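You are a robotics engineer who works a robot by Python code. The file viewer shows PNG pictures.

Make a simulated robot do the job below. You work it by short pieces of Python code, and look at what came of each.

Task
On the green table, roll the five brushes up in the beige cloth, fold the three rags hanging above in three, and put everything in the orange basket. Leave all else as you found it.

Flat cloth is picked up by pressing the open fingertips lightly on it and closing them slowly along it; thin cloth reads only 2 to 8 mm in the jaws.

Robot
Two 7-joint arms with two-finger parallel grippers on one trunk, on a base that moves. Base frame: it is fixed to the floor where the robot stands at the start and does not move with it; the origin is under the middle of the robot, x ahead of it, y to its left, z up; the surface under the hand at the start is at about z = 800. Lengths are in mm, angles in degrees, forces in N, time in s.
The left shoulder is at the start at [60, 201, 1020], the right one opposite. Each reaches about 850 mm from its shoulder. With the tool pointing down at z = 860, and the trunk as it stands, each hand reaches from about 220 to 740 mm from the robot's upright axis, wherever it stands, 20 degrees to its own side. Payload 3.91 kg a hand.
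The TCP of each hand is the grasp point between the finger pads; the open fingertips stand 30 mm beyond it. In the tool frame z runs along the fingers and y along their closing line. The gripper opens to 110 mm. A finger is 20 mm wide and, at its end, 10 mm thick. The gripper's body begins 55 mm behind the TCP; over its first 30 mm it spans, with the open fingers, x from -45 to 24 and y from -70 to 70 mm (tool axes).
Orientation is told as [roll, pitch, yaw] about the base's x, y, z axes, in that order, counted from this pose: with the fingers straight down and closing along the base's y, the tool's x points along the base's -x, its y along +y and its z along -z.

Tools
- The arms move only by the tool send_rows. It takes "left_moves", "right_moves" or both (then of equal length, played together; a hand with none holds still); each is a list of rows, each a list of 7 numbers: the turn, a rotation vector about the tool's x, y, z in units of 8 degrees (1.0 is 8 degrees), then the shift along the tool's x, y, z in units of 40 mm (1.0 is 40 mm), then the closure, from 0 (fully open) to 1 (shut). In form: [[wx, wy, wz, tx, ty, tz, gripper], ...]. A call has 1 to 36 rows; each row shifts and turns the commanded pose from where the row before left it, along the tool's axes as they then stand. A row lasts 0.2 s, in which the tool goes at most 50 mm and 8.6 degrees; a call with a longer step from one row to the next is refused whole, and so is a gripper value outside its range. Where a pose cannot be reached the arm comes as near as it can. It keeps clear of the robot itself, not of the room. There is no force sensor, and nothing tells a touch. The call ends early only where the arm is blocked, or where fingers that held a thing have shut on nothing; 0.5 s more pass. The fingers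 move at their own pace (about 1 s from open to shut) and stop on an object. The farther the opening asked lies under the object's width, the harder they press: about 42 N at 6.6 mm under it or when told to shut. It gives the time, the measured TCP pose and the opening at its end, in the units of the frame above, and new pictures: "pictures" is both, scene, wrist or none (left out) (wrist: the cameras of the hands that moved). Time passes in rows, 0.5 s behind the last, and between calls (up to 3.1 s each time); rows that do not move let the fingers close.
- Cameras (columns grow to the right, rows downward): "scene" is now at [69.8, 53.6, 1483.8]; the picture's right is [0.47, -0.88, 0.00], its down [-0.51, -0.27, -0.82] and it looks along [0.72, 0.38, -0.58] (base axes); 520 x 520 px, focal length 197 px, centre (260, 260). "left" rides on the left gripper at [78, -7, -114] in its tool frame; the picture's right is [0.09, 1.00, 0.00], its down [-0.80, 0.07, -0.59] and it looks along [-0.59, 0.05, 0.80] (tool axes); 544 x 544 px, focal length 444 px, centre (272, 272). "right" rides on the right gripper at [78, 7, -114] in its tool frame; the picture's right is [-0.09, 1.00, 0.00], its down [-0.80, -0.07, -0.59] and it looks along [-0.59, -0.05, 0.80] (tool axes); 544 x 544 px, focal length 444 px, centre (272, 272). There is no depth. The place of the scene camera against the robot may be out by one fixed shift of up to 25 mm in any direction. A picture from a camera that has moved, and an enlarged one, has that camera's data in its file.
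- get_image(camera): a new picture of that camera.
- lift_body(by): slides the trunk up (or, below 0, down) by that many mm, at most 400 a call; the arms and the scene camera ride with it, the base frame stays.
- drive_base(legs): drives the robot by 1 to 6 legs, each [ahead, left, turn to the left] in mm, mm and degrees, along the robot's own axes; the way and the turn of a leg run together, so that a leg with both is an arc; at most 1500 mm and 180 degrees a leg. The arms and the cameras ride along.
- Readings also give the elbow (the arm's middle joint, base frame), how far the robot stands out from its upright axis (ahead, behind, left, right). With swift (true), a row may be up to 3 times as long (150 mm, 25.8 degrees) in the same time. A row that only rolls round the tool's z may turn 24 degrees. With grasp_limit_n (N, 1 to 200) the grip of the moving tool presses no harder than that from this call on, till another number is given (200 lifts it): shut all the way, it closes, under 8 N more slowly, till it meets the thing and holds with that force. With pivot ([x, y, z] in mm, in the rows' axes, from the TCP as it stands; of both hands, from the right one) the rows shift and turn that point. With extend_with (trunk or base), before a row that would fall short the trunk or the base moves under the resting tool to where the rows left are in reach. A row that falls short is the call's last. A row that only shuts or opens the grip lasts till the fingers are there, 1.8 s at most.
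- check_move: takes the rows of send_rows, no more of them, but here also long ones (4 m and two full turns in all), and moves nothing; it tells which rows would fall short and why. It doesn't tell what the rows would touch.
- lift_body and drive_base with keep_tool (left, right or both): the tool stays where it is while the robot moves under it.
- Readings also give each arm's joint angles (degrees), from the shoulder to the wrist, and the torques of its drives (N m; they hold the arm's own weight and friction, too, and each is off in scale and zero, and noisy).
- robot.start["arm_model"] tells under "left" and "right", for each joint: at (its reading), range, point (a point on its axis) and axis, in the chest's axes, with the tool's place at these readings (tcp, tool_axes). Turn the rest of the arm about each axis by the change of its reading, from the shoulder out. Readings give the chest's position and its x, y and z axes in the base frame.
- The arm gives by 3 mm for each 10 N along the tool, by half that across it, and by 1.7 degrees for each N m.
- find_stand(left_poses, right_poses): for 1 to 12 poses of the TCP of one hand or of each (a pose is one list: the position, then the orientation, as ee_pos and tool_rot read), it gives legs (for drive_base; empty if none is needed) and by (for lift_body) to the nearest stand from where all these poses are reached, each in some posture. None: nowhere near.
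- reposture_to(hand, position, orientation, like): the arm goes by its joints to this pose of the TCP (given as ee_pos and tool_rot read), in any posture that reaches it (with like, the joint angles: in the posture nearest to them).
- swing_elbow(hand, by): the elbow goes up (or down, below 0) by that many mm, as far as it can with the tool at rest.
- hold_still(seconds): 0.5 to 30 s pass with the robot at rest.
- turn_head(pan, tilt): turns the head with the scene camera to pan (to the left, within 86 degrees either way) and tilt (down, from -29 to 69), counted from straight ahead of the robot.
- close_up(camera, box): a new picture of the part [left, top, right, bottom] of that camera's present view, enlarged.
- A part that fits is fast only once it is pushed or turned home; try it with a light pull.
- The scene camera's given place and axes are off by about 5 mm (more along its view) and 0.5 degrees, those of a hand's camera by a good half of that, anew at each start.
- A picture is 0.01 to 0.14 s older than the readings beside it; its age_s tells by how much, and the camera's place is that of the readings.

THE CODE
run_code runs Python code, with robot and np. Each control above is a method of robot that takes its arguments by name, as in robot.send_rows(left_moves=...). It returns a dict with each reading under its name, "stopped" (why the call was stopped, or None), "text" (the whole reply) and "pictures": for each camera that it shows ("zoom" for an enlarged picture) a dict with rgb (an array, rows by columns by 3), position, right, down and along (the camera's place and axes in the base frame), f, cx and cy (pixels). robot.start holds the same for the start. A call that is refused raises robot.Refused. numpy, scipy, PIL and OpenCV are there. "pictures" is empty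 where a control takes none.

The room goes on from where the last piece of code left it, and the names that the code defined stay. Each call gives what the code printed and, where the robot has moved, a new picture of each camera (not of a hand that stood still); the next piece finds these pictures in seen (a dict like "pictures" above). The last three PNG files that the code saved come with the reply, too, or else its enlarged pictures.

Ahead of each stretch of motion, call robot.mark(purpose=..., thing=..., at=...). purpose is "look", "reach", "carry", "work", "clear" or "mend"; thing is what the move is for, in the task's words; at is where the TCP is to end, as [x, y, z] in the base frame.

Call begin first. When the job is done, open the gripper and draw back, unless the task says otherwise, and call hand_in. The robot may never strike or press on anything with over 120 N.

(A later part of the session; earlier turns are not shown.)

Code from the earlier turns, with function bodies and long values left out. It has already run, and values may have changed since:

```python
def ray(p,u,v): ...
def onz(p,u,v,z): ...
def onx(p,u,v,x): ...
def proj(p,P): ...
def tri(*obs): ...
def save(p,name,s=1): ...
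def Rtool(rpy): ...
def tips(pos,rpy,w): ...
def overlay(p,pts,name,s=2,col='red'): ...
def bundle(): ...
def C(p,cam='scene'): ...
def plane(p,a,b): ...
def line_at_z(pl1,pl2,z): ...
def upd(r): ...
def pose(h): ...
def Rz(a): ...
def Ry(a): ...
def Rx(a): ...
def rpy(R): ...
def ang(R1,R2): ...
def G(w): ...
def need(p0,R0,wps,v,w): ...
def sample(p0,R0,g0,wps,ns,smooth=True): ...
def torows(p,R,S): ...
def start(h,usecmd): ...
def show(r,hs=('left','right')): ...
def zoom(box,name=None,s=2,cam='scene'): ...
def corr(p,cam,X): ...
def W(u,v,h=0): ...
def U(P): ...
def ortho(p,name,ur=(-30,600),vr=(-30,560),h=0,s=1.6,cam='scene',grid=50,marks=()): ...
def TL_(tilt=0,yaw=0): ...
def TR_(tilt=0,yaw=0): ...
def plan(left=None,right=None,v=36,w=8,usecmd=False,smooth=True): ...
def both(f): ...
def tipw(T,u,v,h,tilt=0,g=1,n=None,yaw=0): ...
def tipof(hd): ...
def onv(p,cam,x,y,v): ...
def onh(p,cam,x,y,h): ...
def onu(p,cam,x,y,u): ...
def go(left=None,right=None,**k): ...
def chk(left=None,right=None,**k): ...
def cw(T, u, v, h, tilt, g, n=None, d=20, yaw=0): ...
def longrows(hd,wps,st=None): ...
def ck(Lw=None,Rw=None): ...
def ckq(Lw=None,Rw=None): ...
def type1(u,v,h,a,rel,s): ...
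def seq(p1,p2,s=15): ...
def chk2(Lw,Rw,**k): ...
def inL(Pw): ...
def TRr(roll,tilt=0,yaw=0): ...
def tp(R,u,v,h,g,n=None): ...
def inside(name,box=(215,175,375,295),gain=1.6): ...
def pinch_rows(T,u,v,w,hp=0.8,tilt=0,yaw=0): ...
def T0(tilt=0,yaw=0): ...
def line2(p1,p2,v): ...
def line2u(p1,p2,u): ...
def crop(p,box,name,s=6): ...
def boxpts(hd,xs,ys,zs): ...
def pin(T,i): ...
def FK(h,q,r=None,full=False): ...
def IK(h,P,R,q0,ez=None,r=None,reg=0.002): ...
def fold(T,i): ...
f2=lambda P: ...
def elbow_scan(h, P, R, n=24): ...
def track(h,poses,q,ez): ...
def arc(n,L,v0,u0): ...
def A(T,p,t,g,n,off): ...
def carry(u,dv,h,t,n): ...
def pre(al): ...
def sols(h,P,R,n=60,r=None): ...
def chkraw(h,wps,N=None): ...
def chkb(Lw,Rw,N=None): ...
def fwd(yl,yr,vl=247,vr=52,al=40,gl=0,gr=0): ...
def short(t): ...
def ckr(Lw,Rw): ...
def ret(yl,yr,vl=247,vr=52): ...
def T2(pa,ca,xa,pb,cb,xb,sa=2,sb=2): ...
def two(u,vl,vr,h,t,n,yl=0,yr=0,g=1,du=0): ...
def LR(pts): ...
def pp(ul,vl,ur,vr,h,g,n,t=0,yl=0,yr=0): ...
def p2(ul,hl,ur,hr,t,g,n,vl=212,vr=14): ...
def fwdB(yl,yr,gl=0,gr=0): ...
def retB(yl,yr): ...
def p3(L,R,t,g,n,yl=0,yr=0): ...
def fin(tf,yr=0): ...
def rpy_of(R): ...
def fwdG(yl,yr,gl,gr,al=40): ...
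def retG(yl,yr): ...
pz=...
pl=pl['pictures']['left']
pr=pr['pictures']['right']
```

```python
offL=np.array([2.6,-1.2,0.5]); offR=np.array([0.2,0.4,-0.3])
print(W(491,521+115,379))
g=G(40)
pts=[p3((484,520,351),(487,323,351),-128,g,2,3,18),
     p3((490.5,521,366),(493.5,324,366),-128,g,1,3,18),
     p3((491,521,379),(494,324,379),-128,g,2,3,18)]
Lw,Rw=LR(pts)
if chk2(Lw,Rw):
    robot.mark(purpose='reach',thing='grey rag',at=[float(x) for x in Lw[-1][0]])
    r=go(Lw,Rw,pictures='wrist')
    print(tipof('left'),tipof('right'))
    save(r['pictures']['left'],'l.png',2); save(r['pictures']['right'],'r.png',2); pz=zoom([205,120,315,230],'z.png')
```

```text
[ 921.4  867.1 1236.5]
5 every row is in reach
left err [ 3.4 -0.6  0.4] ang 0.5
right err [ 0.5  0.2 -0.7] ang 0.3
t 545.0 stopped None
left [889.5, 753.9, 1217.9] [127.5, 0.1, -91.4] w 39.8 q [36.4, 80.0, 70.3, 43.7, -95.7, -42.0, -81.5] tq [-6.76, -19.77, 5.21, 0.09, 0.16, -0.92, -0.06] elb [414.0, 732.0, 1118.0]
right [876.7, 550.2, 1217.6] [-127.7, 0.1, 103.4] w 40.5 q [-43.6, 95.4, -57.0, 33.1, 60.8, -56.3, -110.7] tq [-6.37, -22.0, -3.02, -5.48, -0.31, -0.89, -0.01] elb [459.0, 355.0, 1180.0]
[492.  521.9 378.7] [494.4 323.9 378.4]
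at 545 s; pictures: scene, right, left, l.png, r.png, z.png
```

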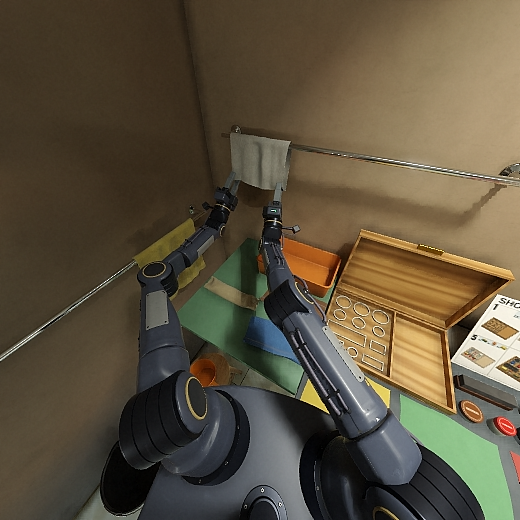

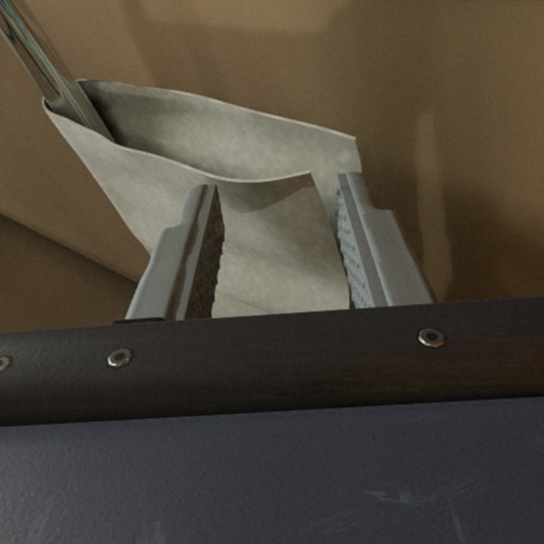

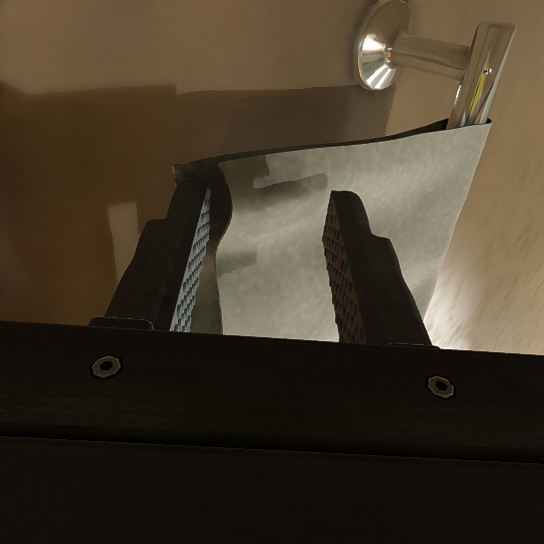

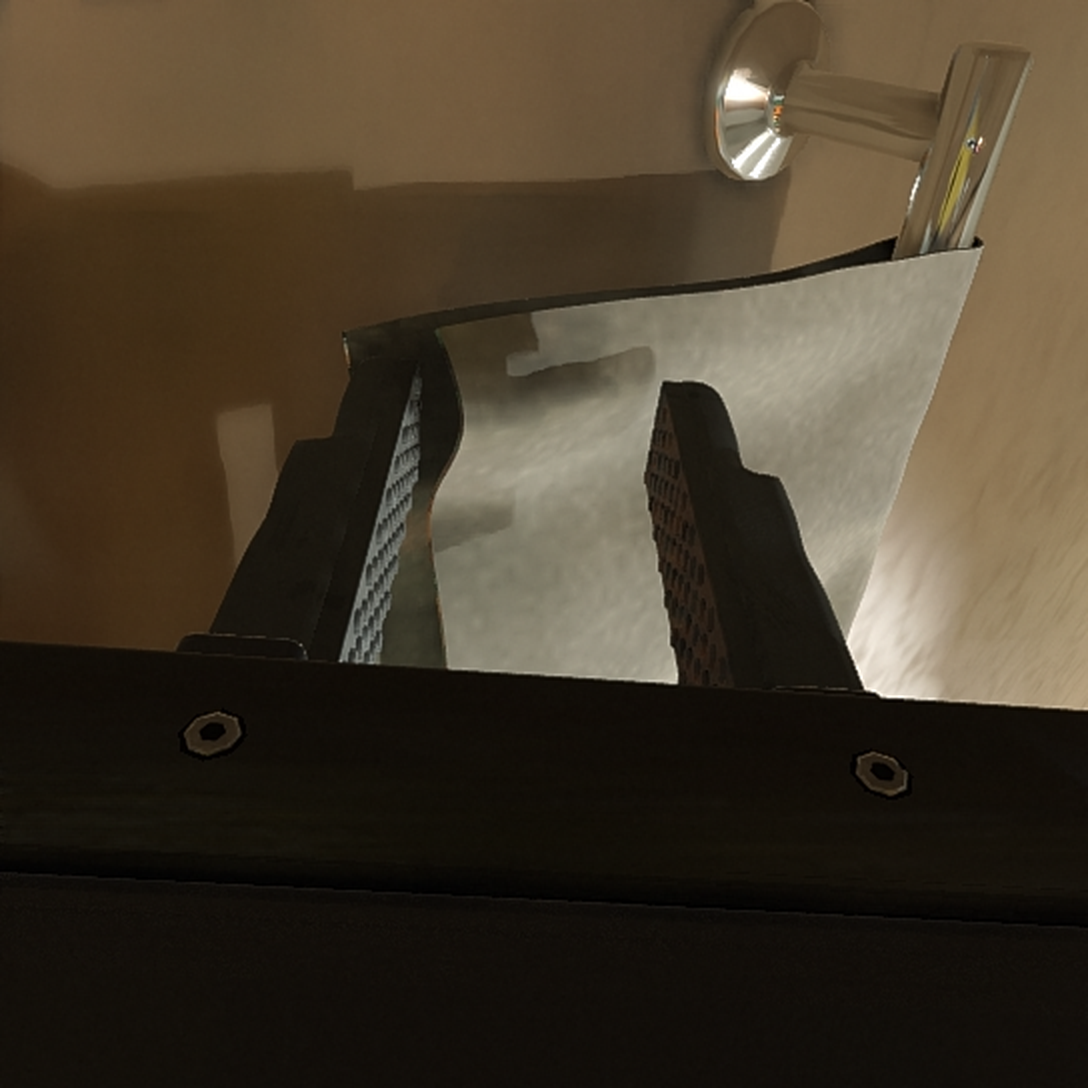

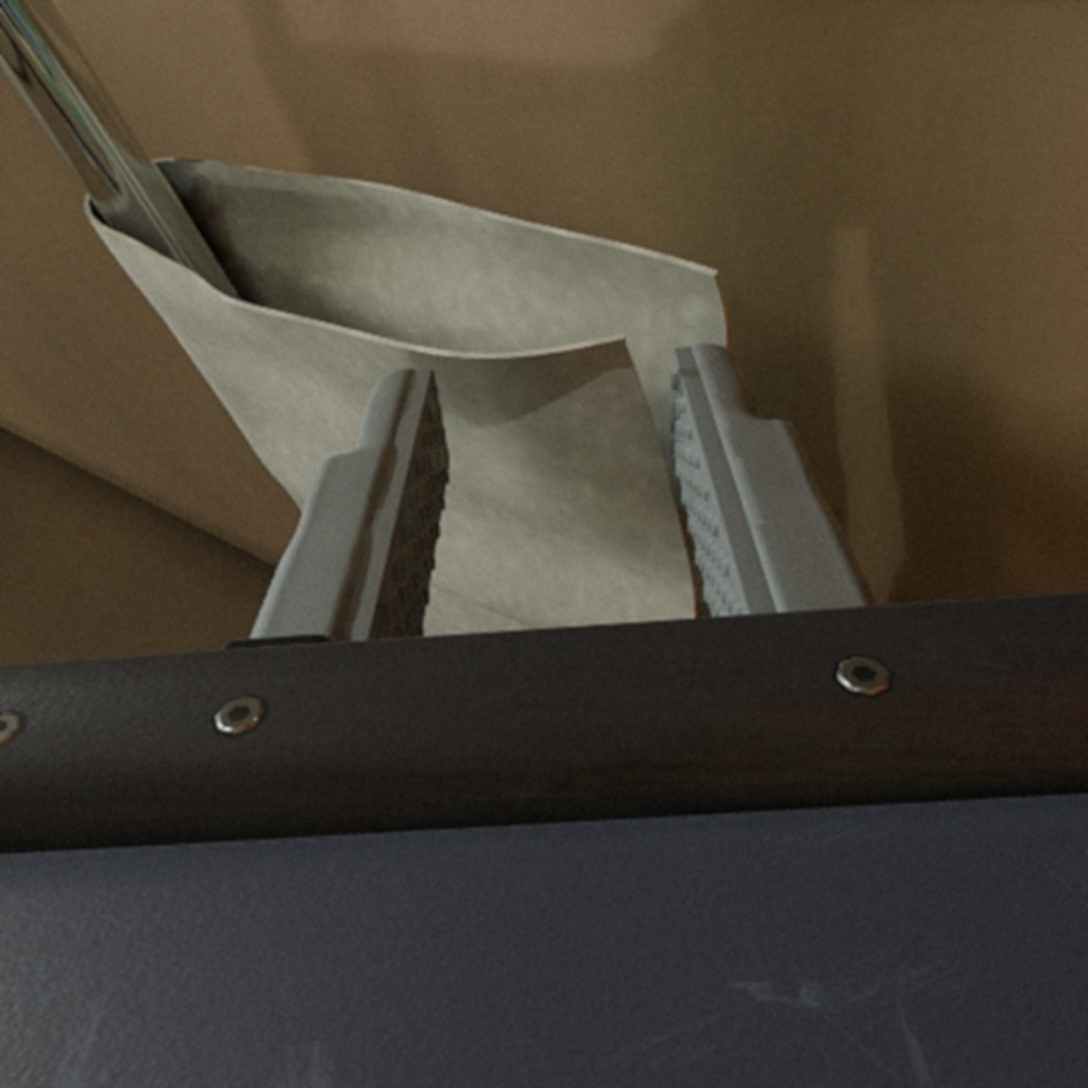

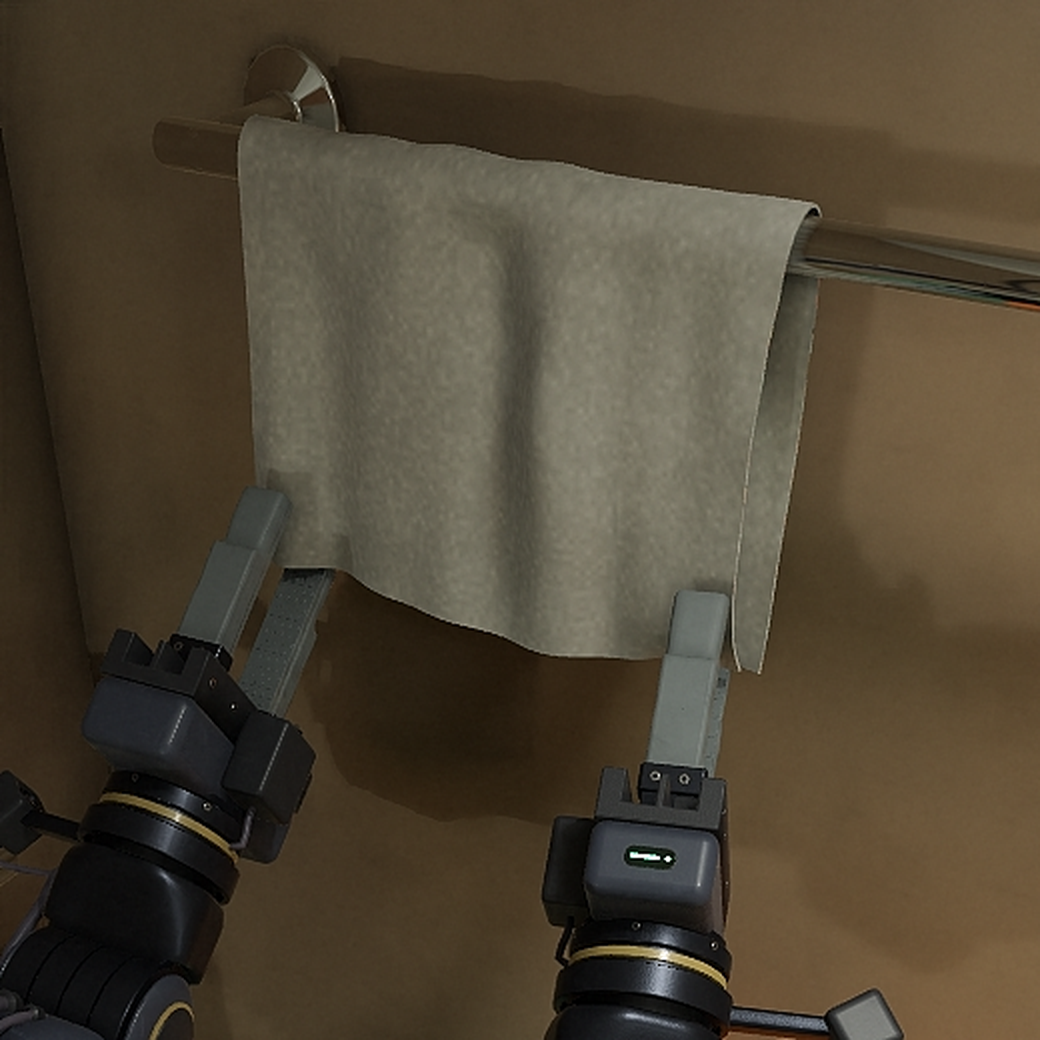

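```python
pl=r['pictures']['left']; pr=r['pictures']['right']
cR=T2(pr,'right',(625,340),pz,'scene',(738,670)); print(cR)
print(T2(pr,'right',(717,271),pz,'scene',(762,673)))
for h in (358,361):
    print('R',[np.round(onh(pr,'right',x/2,y/2,h)[:2]).tolist() for x,y in [(625,340),(650,400),(672,470),(688,550)]])
    print('L',[np.round(onh(pl,'left',x/2,y/2,h)[:2]).tolist() for x,y in [(437,330),(460,400),(455,450),(432,510),(436,580)]])
```

```text
(array([498.3, 307.5, 361. ]), [0.9, 0.9])
(array([514.8, 304.4, 353.3]), [0.1, 0.1])
R [[495.0, 303.0], [497.0, 317.0], [498.0, 336.0], [497.0, 358.0]]
L [[495.0, 541.0], [489.0, 532.0], [490.0, 523.0], [498.0, 508.0], [497.0, 493.0]]
R [[498.0, 307.0], [501.0, 322.0], [502.0, 341.0], [501.0, 364.0]]
L [[500.0, 539.0], [494.0, 530.0], [495.0, 520.0], [503.0, 504.0], [502.0, 489.0]]
at 545 s; pictures: none, as the robot has not moved
```

```python
pts=[p3((491,521,380),(493,324,383),-128,G(24),1,3,18),
     p3((491,521,380),(493,324,383),-128,G(12),1,3,18),
     p3((491,521,380),(493,324,383),-128,1,1,3,18)]
Lw,Rw=LR(pts)
robot.mark(purpose='reach',thing='grey rag',at=[float(x) for x in Lw[-1][0]])
r=go(Lw,Rw,pictures='wrist',grasp_limit_n=30)
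print(tipof('left'),tipof('right'))
save(r['pictures']['left'],'l.png',2); save(r['pictures']['right'],'r.png',2); pz=zoom([205,120,315,230],'z.png')
```

```text
left err [ 3.7 -0.7  0.1] ang 0.3
right err [-0.2 -0.3  0.4] ang 0.4
t 548.0 stopped None
left [889.8, 753.8, 1218.6] [127.7, -0.1, -91.5] w 2.1 q [36.2, 80.0, 70.2, 43.5, -95.6, -42.3, -81.3] tq [-6.8, -19.94, 4.91, -0.44, 0.09, -0.97, -0.03] elb [414.0, 732.0, 1118.0]
right [875.0, 549.8, 1222.7] [-127.7, -0.2, 103.4] w 2.5 q [-44.2, 94.7, -56.9, 34.0, 60.8, -56.3, -110.5] tq [-6.07, -21.61, -3.16, -6.07, -0.25, -0.95, -0.05] elb [457.0, 356.0, 1185.0]
[492.3 521.9 379.4] [492.8 323.3 383.5]
at 548 s; pictures: scene, right, left, l.png, r.png, z.png
```

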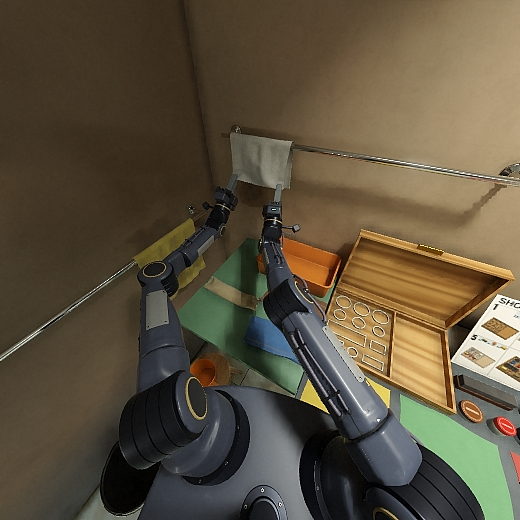

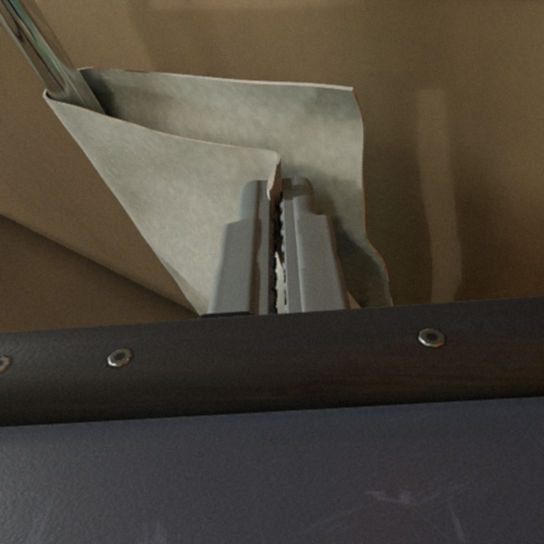

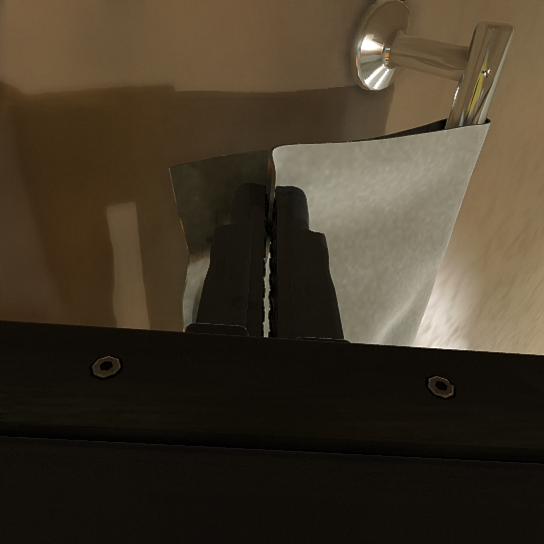

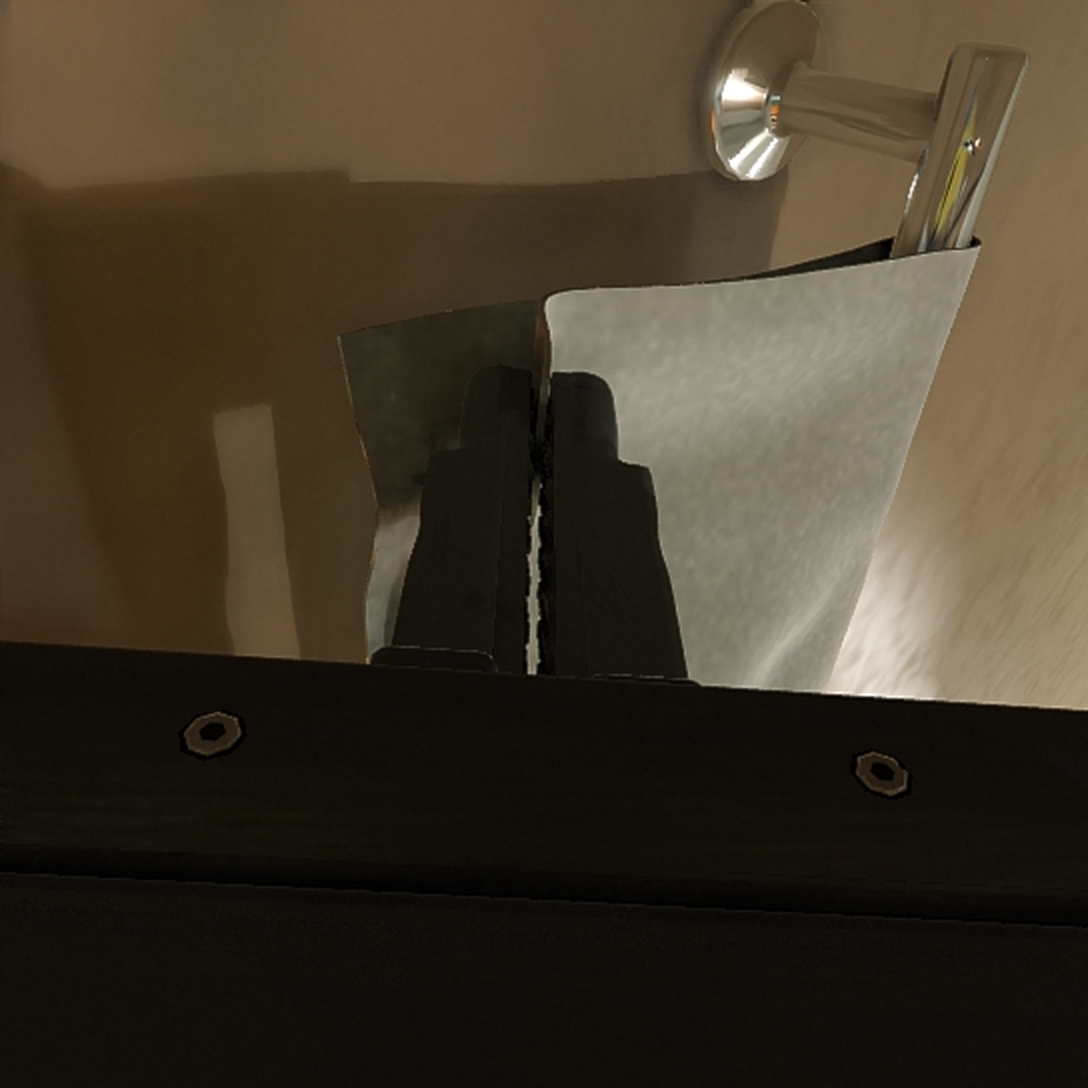

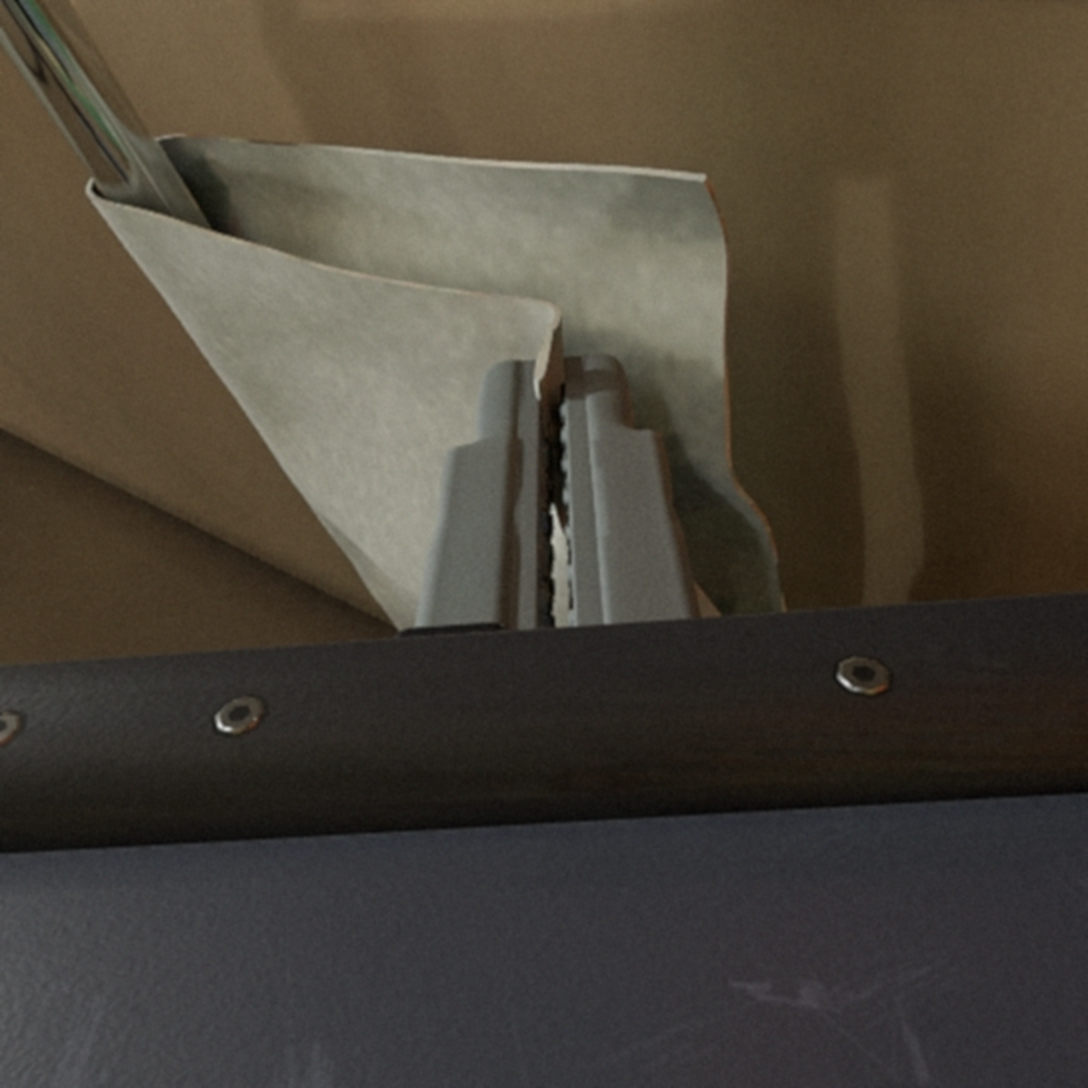

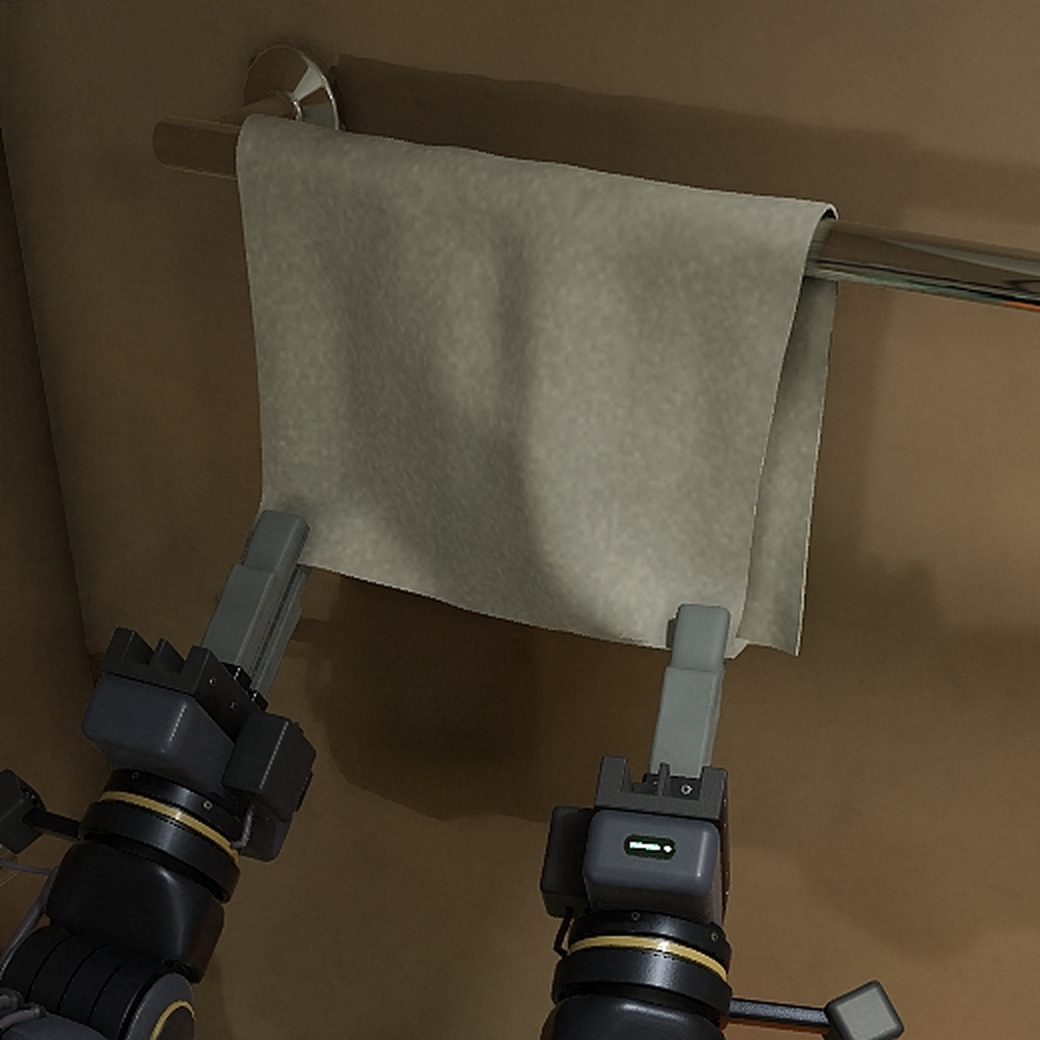

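```python
pts=[two(410,515,315,412,-100,3,8,33),two(235,505,300,450,-52,4,6,26)]
Lw,Rw=LR(pts)
if chk2(Lw,Rw):
    robot.mark(purpose='carry',thing='grey rag',at=[float(x) for x in Lw[-1][0]])
    r=go(Lw,Rw,pictures='wrist')
    print(tipof('left'),tipof('right'))
    save(r['pictures']['left'],'l.png',1); save(r['pictures']['right'],'r.png',1); pz=zoom([150,130,350,350],'z.png')
```

```text
10 every row is in reach
left err [ 3.4 -1.6  2.2] ang 0.4
right err [-0.2 -0.5  0.3] ang 0.4
t 550.5 stopped None
left [633.0, 756.3, 1327.7] [51.7, -0.1, -88.4] w 2.1 q [67.4, 9.2, 62.0, 77.4, -8.5, 46.7, -115.3] tq [-2.3, -10.81, 3.48, -7.25, 0.34, -0.78, -0.07] elb [179.0, 644.0, 1427.0]
right [616.9, 543.2, 1326.6] [-52.2, 0.1, 111.1] w 2.5 q [-90.5, 61.3, -79.3, 64.4, 26.8, 52.2, -71.6] tq [-2.1, -13.61, -4.37, -6.48, -0.15, -1.02, -0.09] elb [218.0, 304.0, 1385.0]
[235.8 505.  451.6] [234.8 299.  450.7]
at 551 s; pictures: scene, right, left, l.png, r.png, z.png
```

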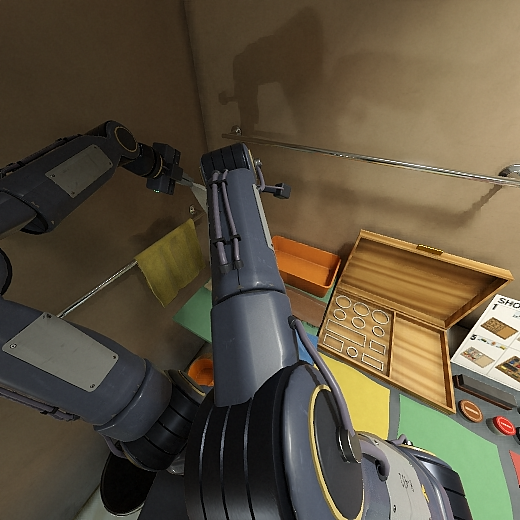

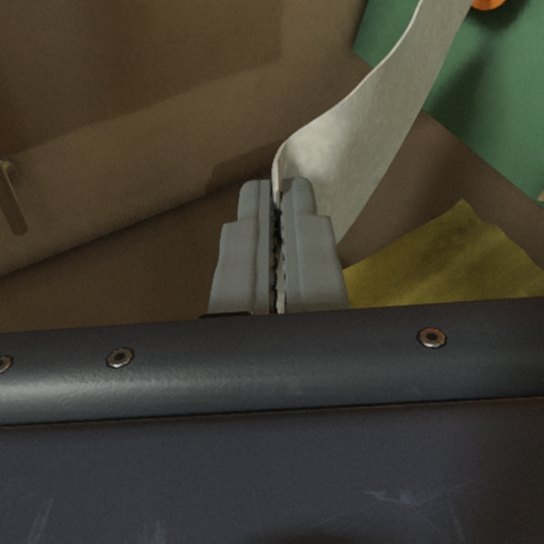

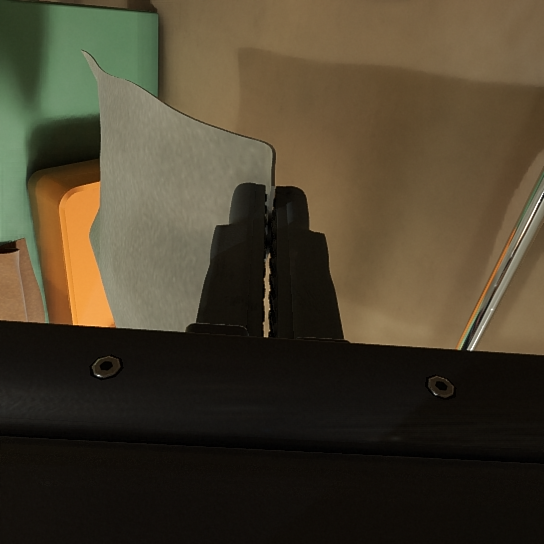

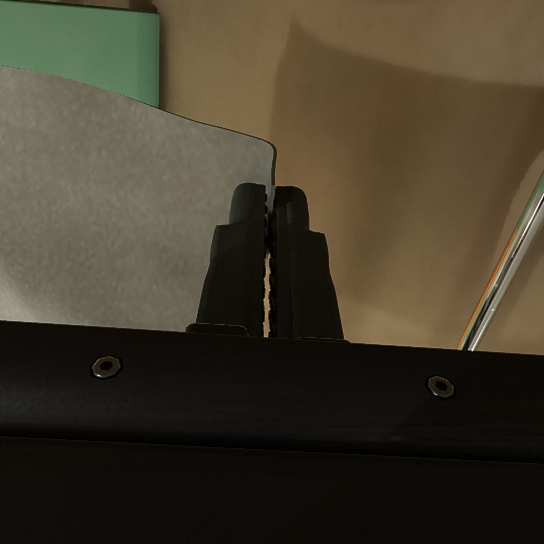

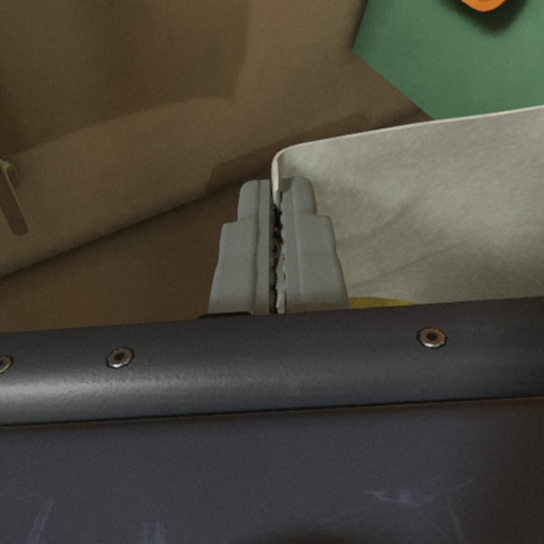

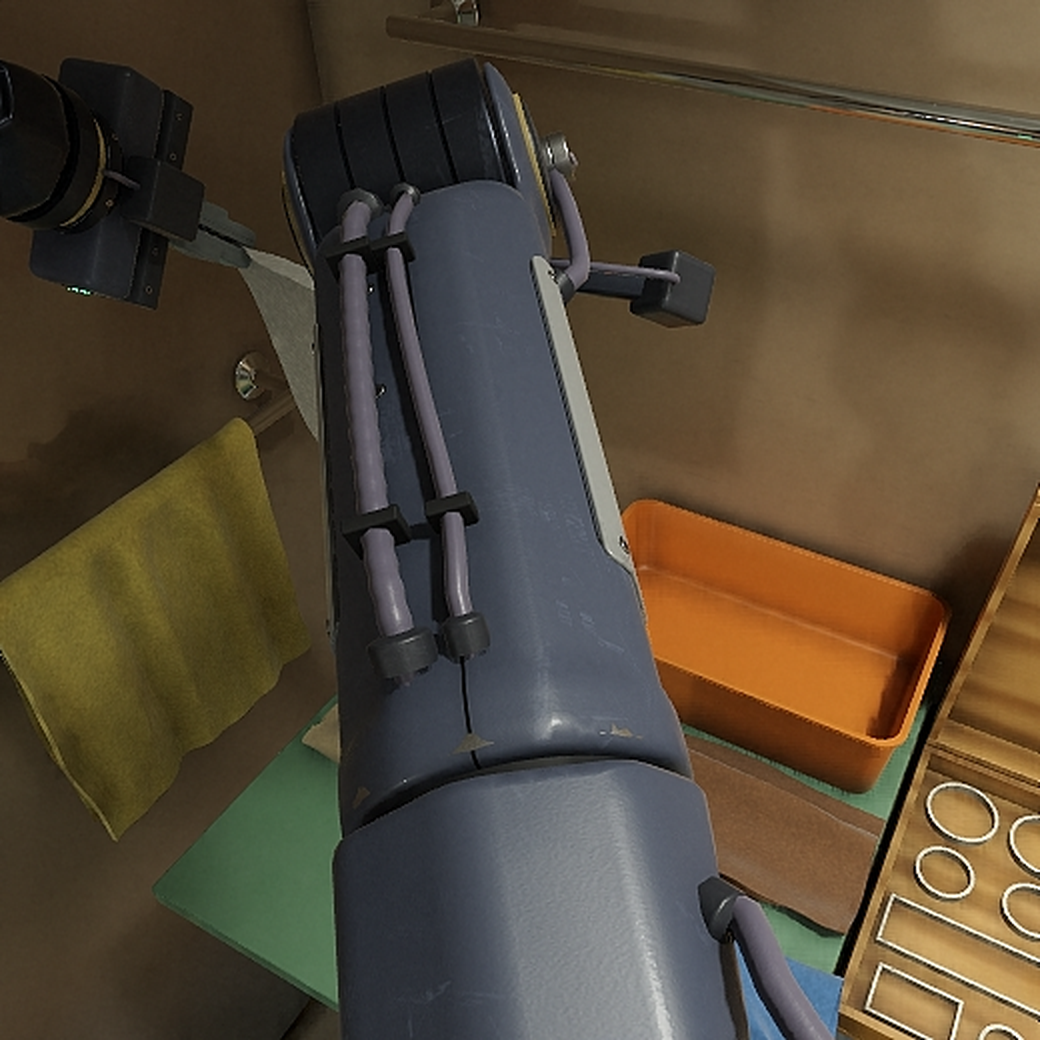

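```python
offL=np.array([2.8,-1.4,2.0]); offR=np.array([-0.2,-1.0,0.0])
pts=[two(110,503,295,410,-32,3,3,16),two(30,502,291,362,-15,4,0,8)]
Lw,Rw=LR(pts)
if chk2(Lw,Rw):
    robot.mark(purpose='carry',thing='grey rag',at=[float(x) for x in Lw[-1][0]])
    r=go(Lw,Rw)
    print(tipof('left'),tipof('right'))
```

```text
7 every row is in reach
left err [ 2.8 -1.1  3.2] ang 0.4
right err [-0.6  0.2  0.4] ang 0.2
t 557.0 stopped None
left [443.5, 771.6, 1249.7] [14.7, -0.2, -94.7] w 2.1 q [84.9, -7.5, 50.7, 85.6, 0.7, 78.5, -141.1] tq [-1.78, -7.08, 1.4, -7.24, 0.14, -0.14, 0.02] elb [170.0, 553.0, 1461.0]
right [426.2, 560.9, 1248.9] [-15.0, 0.0, 93.2] w 2.5 q [-86.9, 54.3, -40.9, 54.8, 7.8, 89.5, -29.0] tq [-2.14, -15.6, -2.0, -6.68, -0.24, -0.21, -0.05] elb [241.0, 274.0, 1410.0]
[ 29.9 502.4 363.2] [ 29.6 292.1 362.4]
at 557 s; pictures: scene, right, left
```

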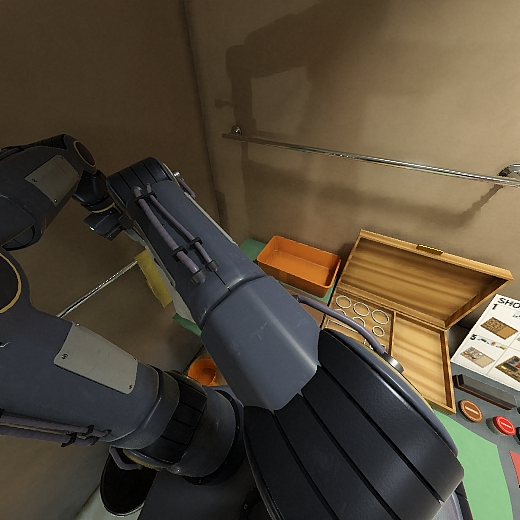

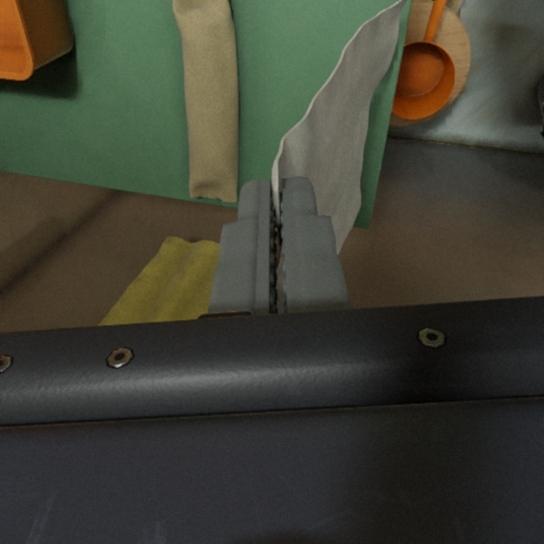

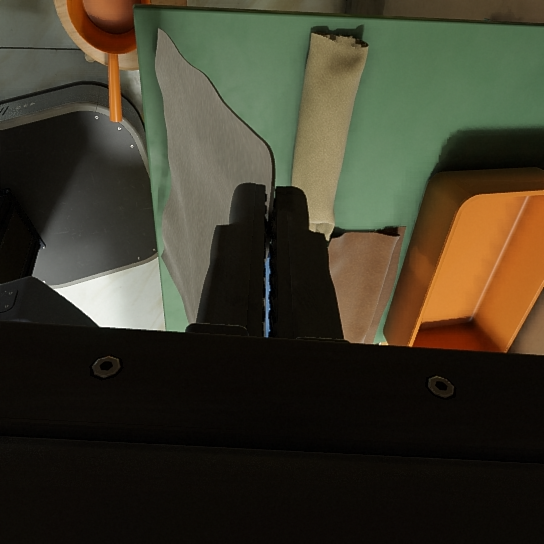

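```python
pl=robot.get_image(camera='left')['pictures']['left']; pr=robot.get_image(camera='right')['pictures']['right']
save(pl,'l.png',2); save(pr,'r.png',2); pz=zoom([110,180,310,380],'z.png')
```

```text
at 560 s; pictures: l.png, r.png, z.png
```

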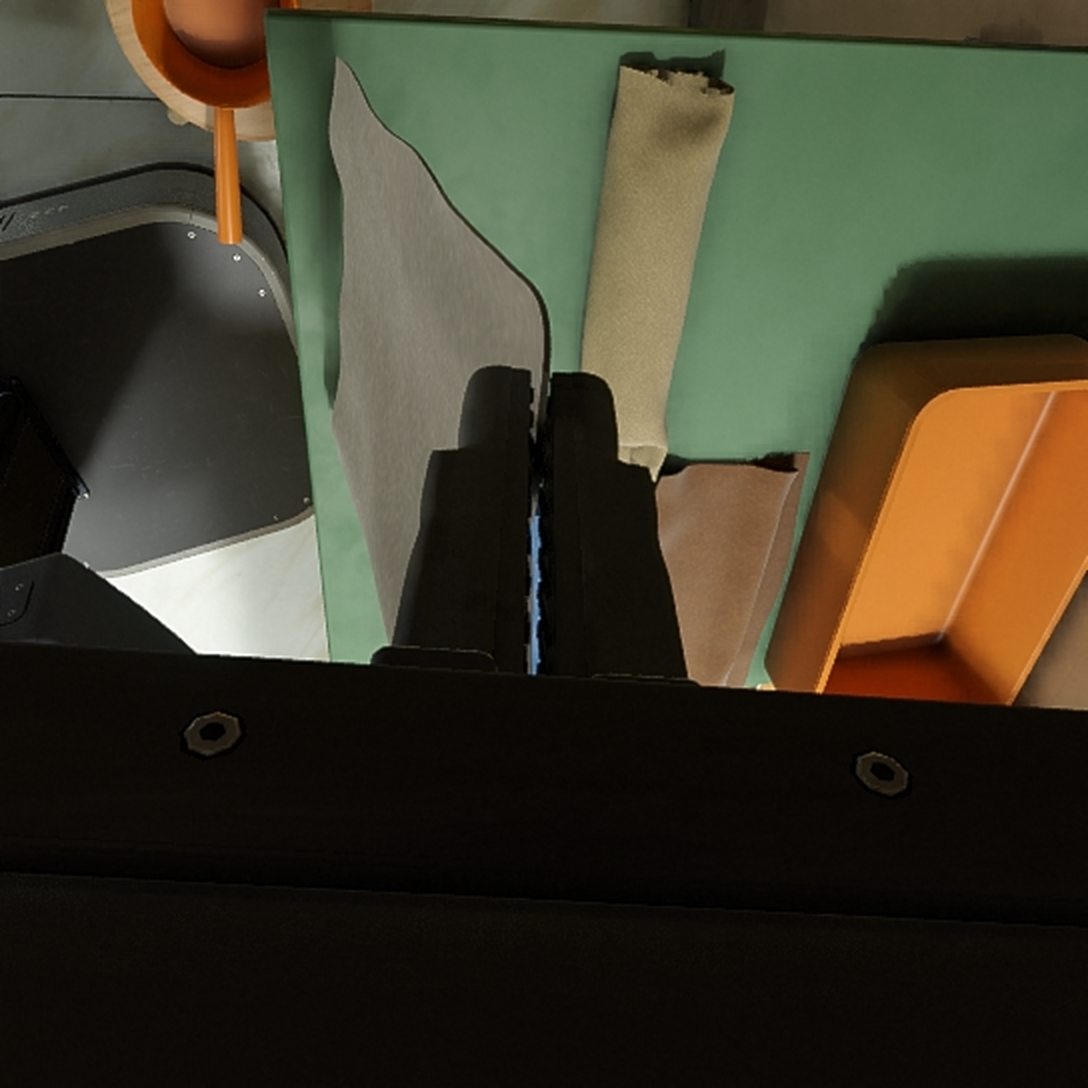

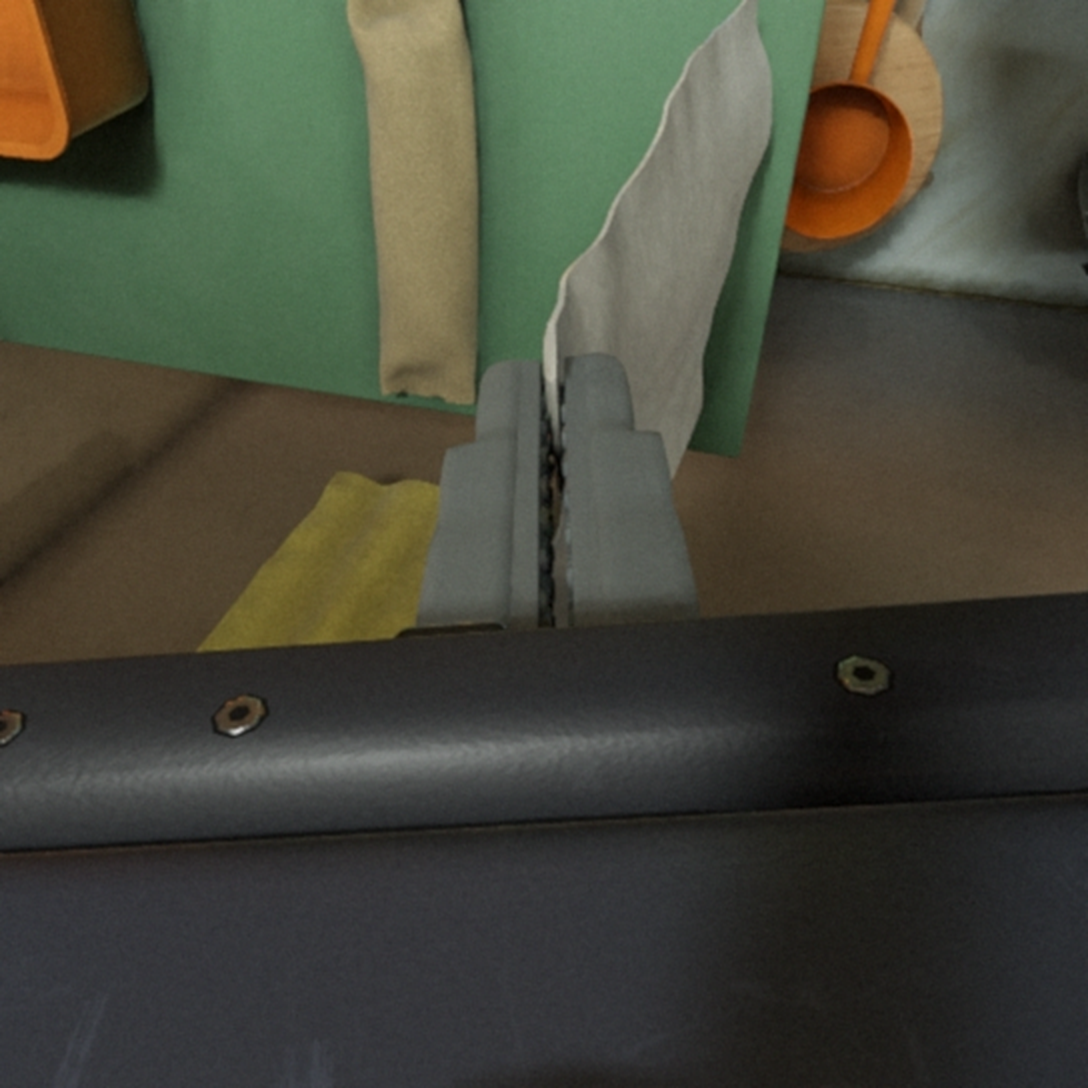

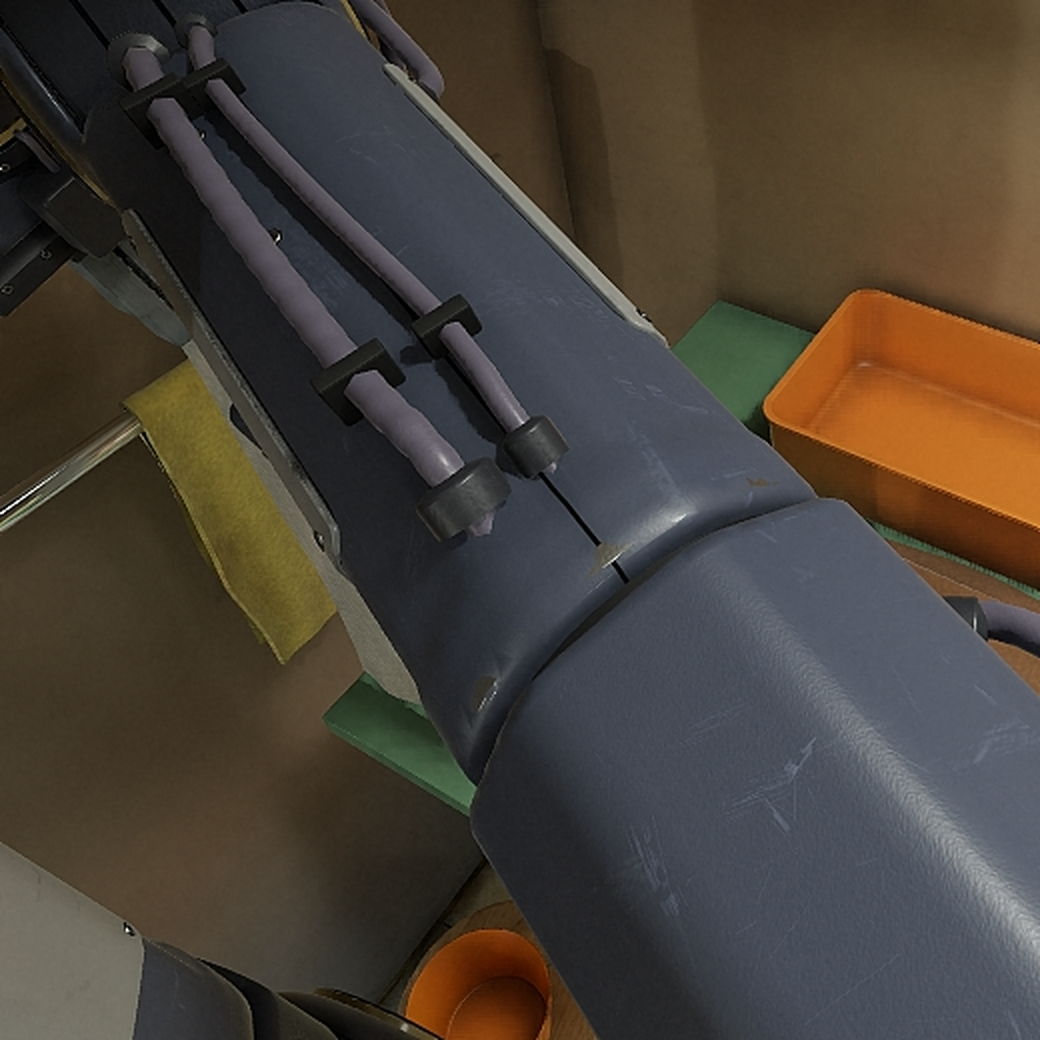

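```python
print('BL',T2(pl,'left',(338,57),pz,'scene',(364,672)))
print('BL2',T2(pl,'left',(338,57),pr,'right',(700,430)))
print('BR',T2(pl,'left',(333,425),pr,'right',(755,-5)))
for h in (20,27,34):
    print(h,[np.round(onh(pl,'left',x/2,y/2,h)[:2]).tolist() for x,y in [(338,57),(329,130),(342,195),(340,300),(339,380),(333,425)]],[np.round(onh(pr,'right',x/2,y/2,h)[:2]).tolist() for x,y in [(757,0),(770,60),(772,130),(742,210),(715,310),(702,400)]])
print([np.round(onh(pl,'left',x/2,y/2,0)[:2]).tolist() for x,y in [(268,10),(330,660)]])
```

```text
BL (array([ 25.7, 503.6,  19.2]), [3.7, 3.7])
BL2 (array([ 20. , 502. ,   2.6]), [3.2, 3.2])
BR (array([ 20.4, 271.9, -47.2]), [8.3, 8.3])
20 [[22.0, 505.0], [16.0, 473.0], [21.0, 443.0], [17.0, 387.0], [14.0, 340.0], [9.0, 310.0]] [[24.0, 266.0], [13.0, 290.0], [7.0, 320.0], [14.0, 359.0], [19.0, 415.0], [18.0, 471.0]]
27 [[22.0, 506.0], [16.0, 475.0], [21.0, 445.0], [17.0, 390.0], [14.0, 343.0], [9.0, 314.0]] [[24.0, 265.0], [13.0, 289.0], [7.0, 318.0], [14.0, 357.0], [19.0, 412.0], [18.0, 467.0]]
34 [[21.0, 507.0], [15.0, 476.0], [20.0, 447.0], [16.0, 393.0], [14.0, 347.0], [9.0, 318.0]] [[23.0, 265.0], [13.0, 287.0], [6.0, 316.0], [14.0, 355.0], [19.0, 409.0], [17.0, 464.0]]
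[[-7.0, 520.0], [-3.0, 100.0]]
at 560 s; pictures: none, as the robot has not moved
```

```python
offL=np.array([2.6,-1.4,2.5]); offR=np.array([-0.3,-1.0,-0.3])
pts=[two(38,504,293,338,-13,2,0,7),two(85,503,291,292,-9,3,0,4),two(141,501,289,241,-5,3,0,2)]
Lw,Rw=LR(pts)
if chk2(Lw,Rw):
    robot.mark(purpose='work',thing='grey rag',at=[float(x) for x in Lw[-1][0]])
    r=go(Lw,Rw,pictures='wrist')
    print(tipof('left'),tipof('right'))
    pl=r['pictures']['left']; pr=r['pictures']['right']
    save(pl,'l.png',2); save(pr,'r.png',2); pz=zoom([150,215,290,355],'z.png')
```

```text
8 every row is in reach
left err [ 3.  -1.2  2.2] ang 0.1
right err [-0.4 -0.1 -0.1] ang 0.2
t 562.2 stopped None
left [559.6, 761.2, 1128.1] [5.0, -0.1, -94.7] w 2.1 q [55.8, 27.3, 56.3, 81.5, -41.7, 78.7, -102.9] tq [-3.23, -14.1, 4.35, -4.99, 0.08, -0.19, -0.05] elb [233.0, 717.0, 1369.0]
right [542.1, 550.3, 1128.6] [-4.8, 0.1, 87.3] w 2.5 q [-69.6, 62.2, -37.9, 57.7, 15.1, 79.6, -36.2] tq [-3.78, -17.41, -2.21, -6.66, -0.14, -0.1, 0.02] elb [326.0, 310.0, 1375.0]
[141.4 501.4 240.7] [140.8 289.9 241.2]
at 564 s; pictures: scene, right, left, l.png, r.png, z.png
```

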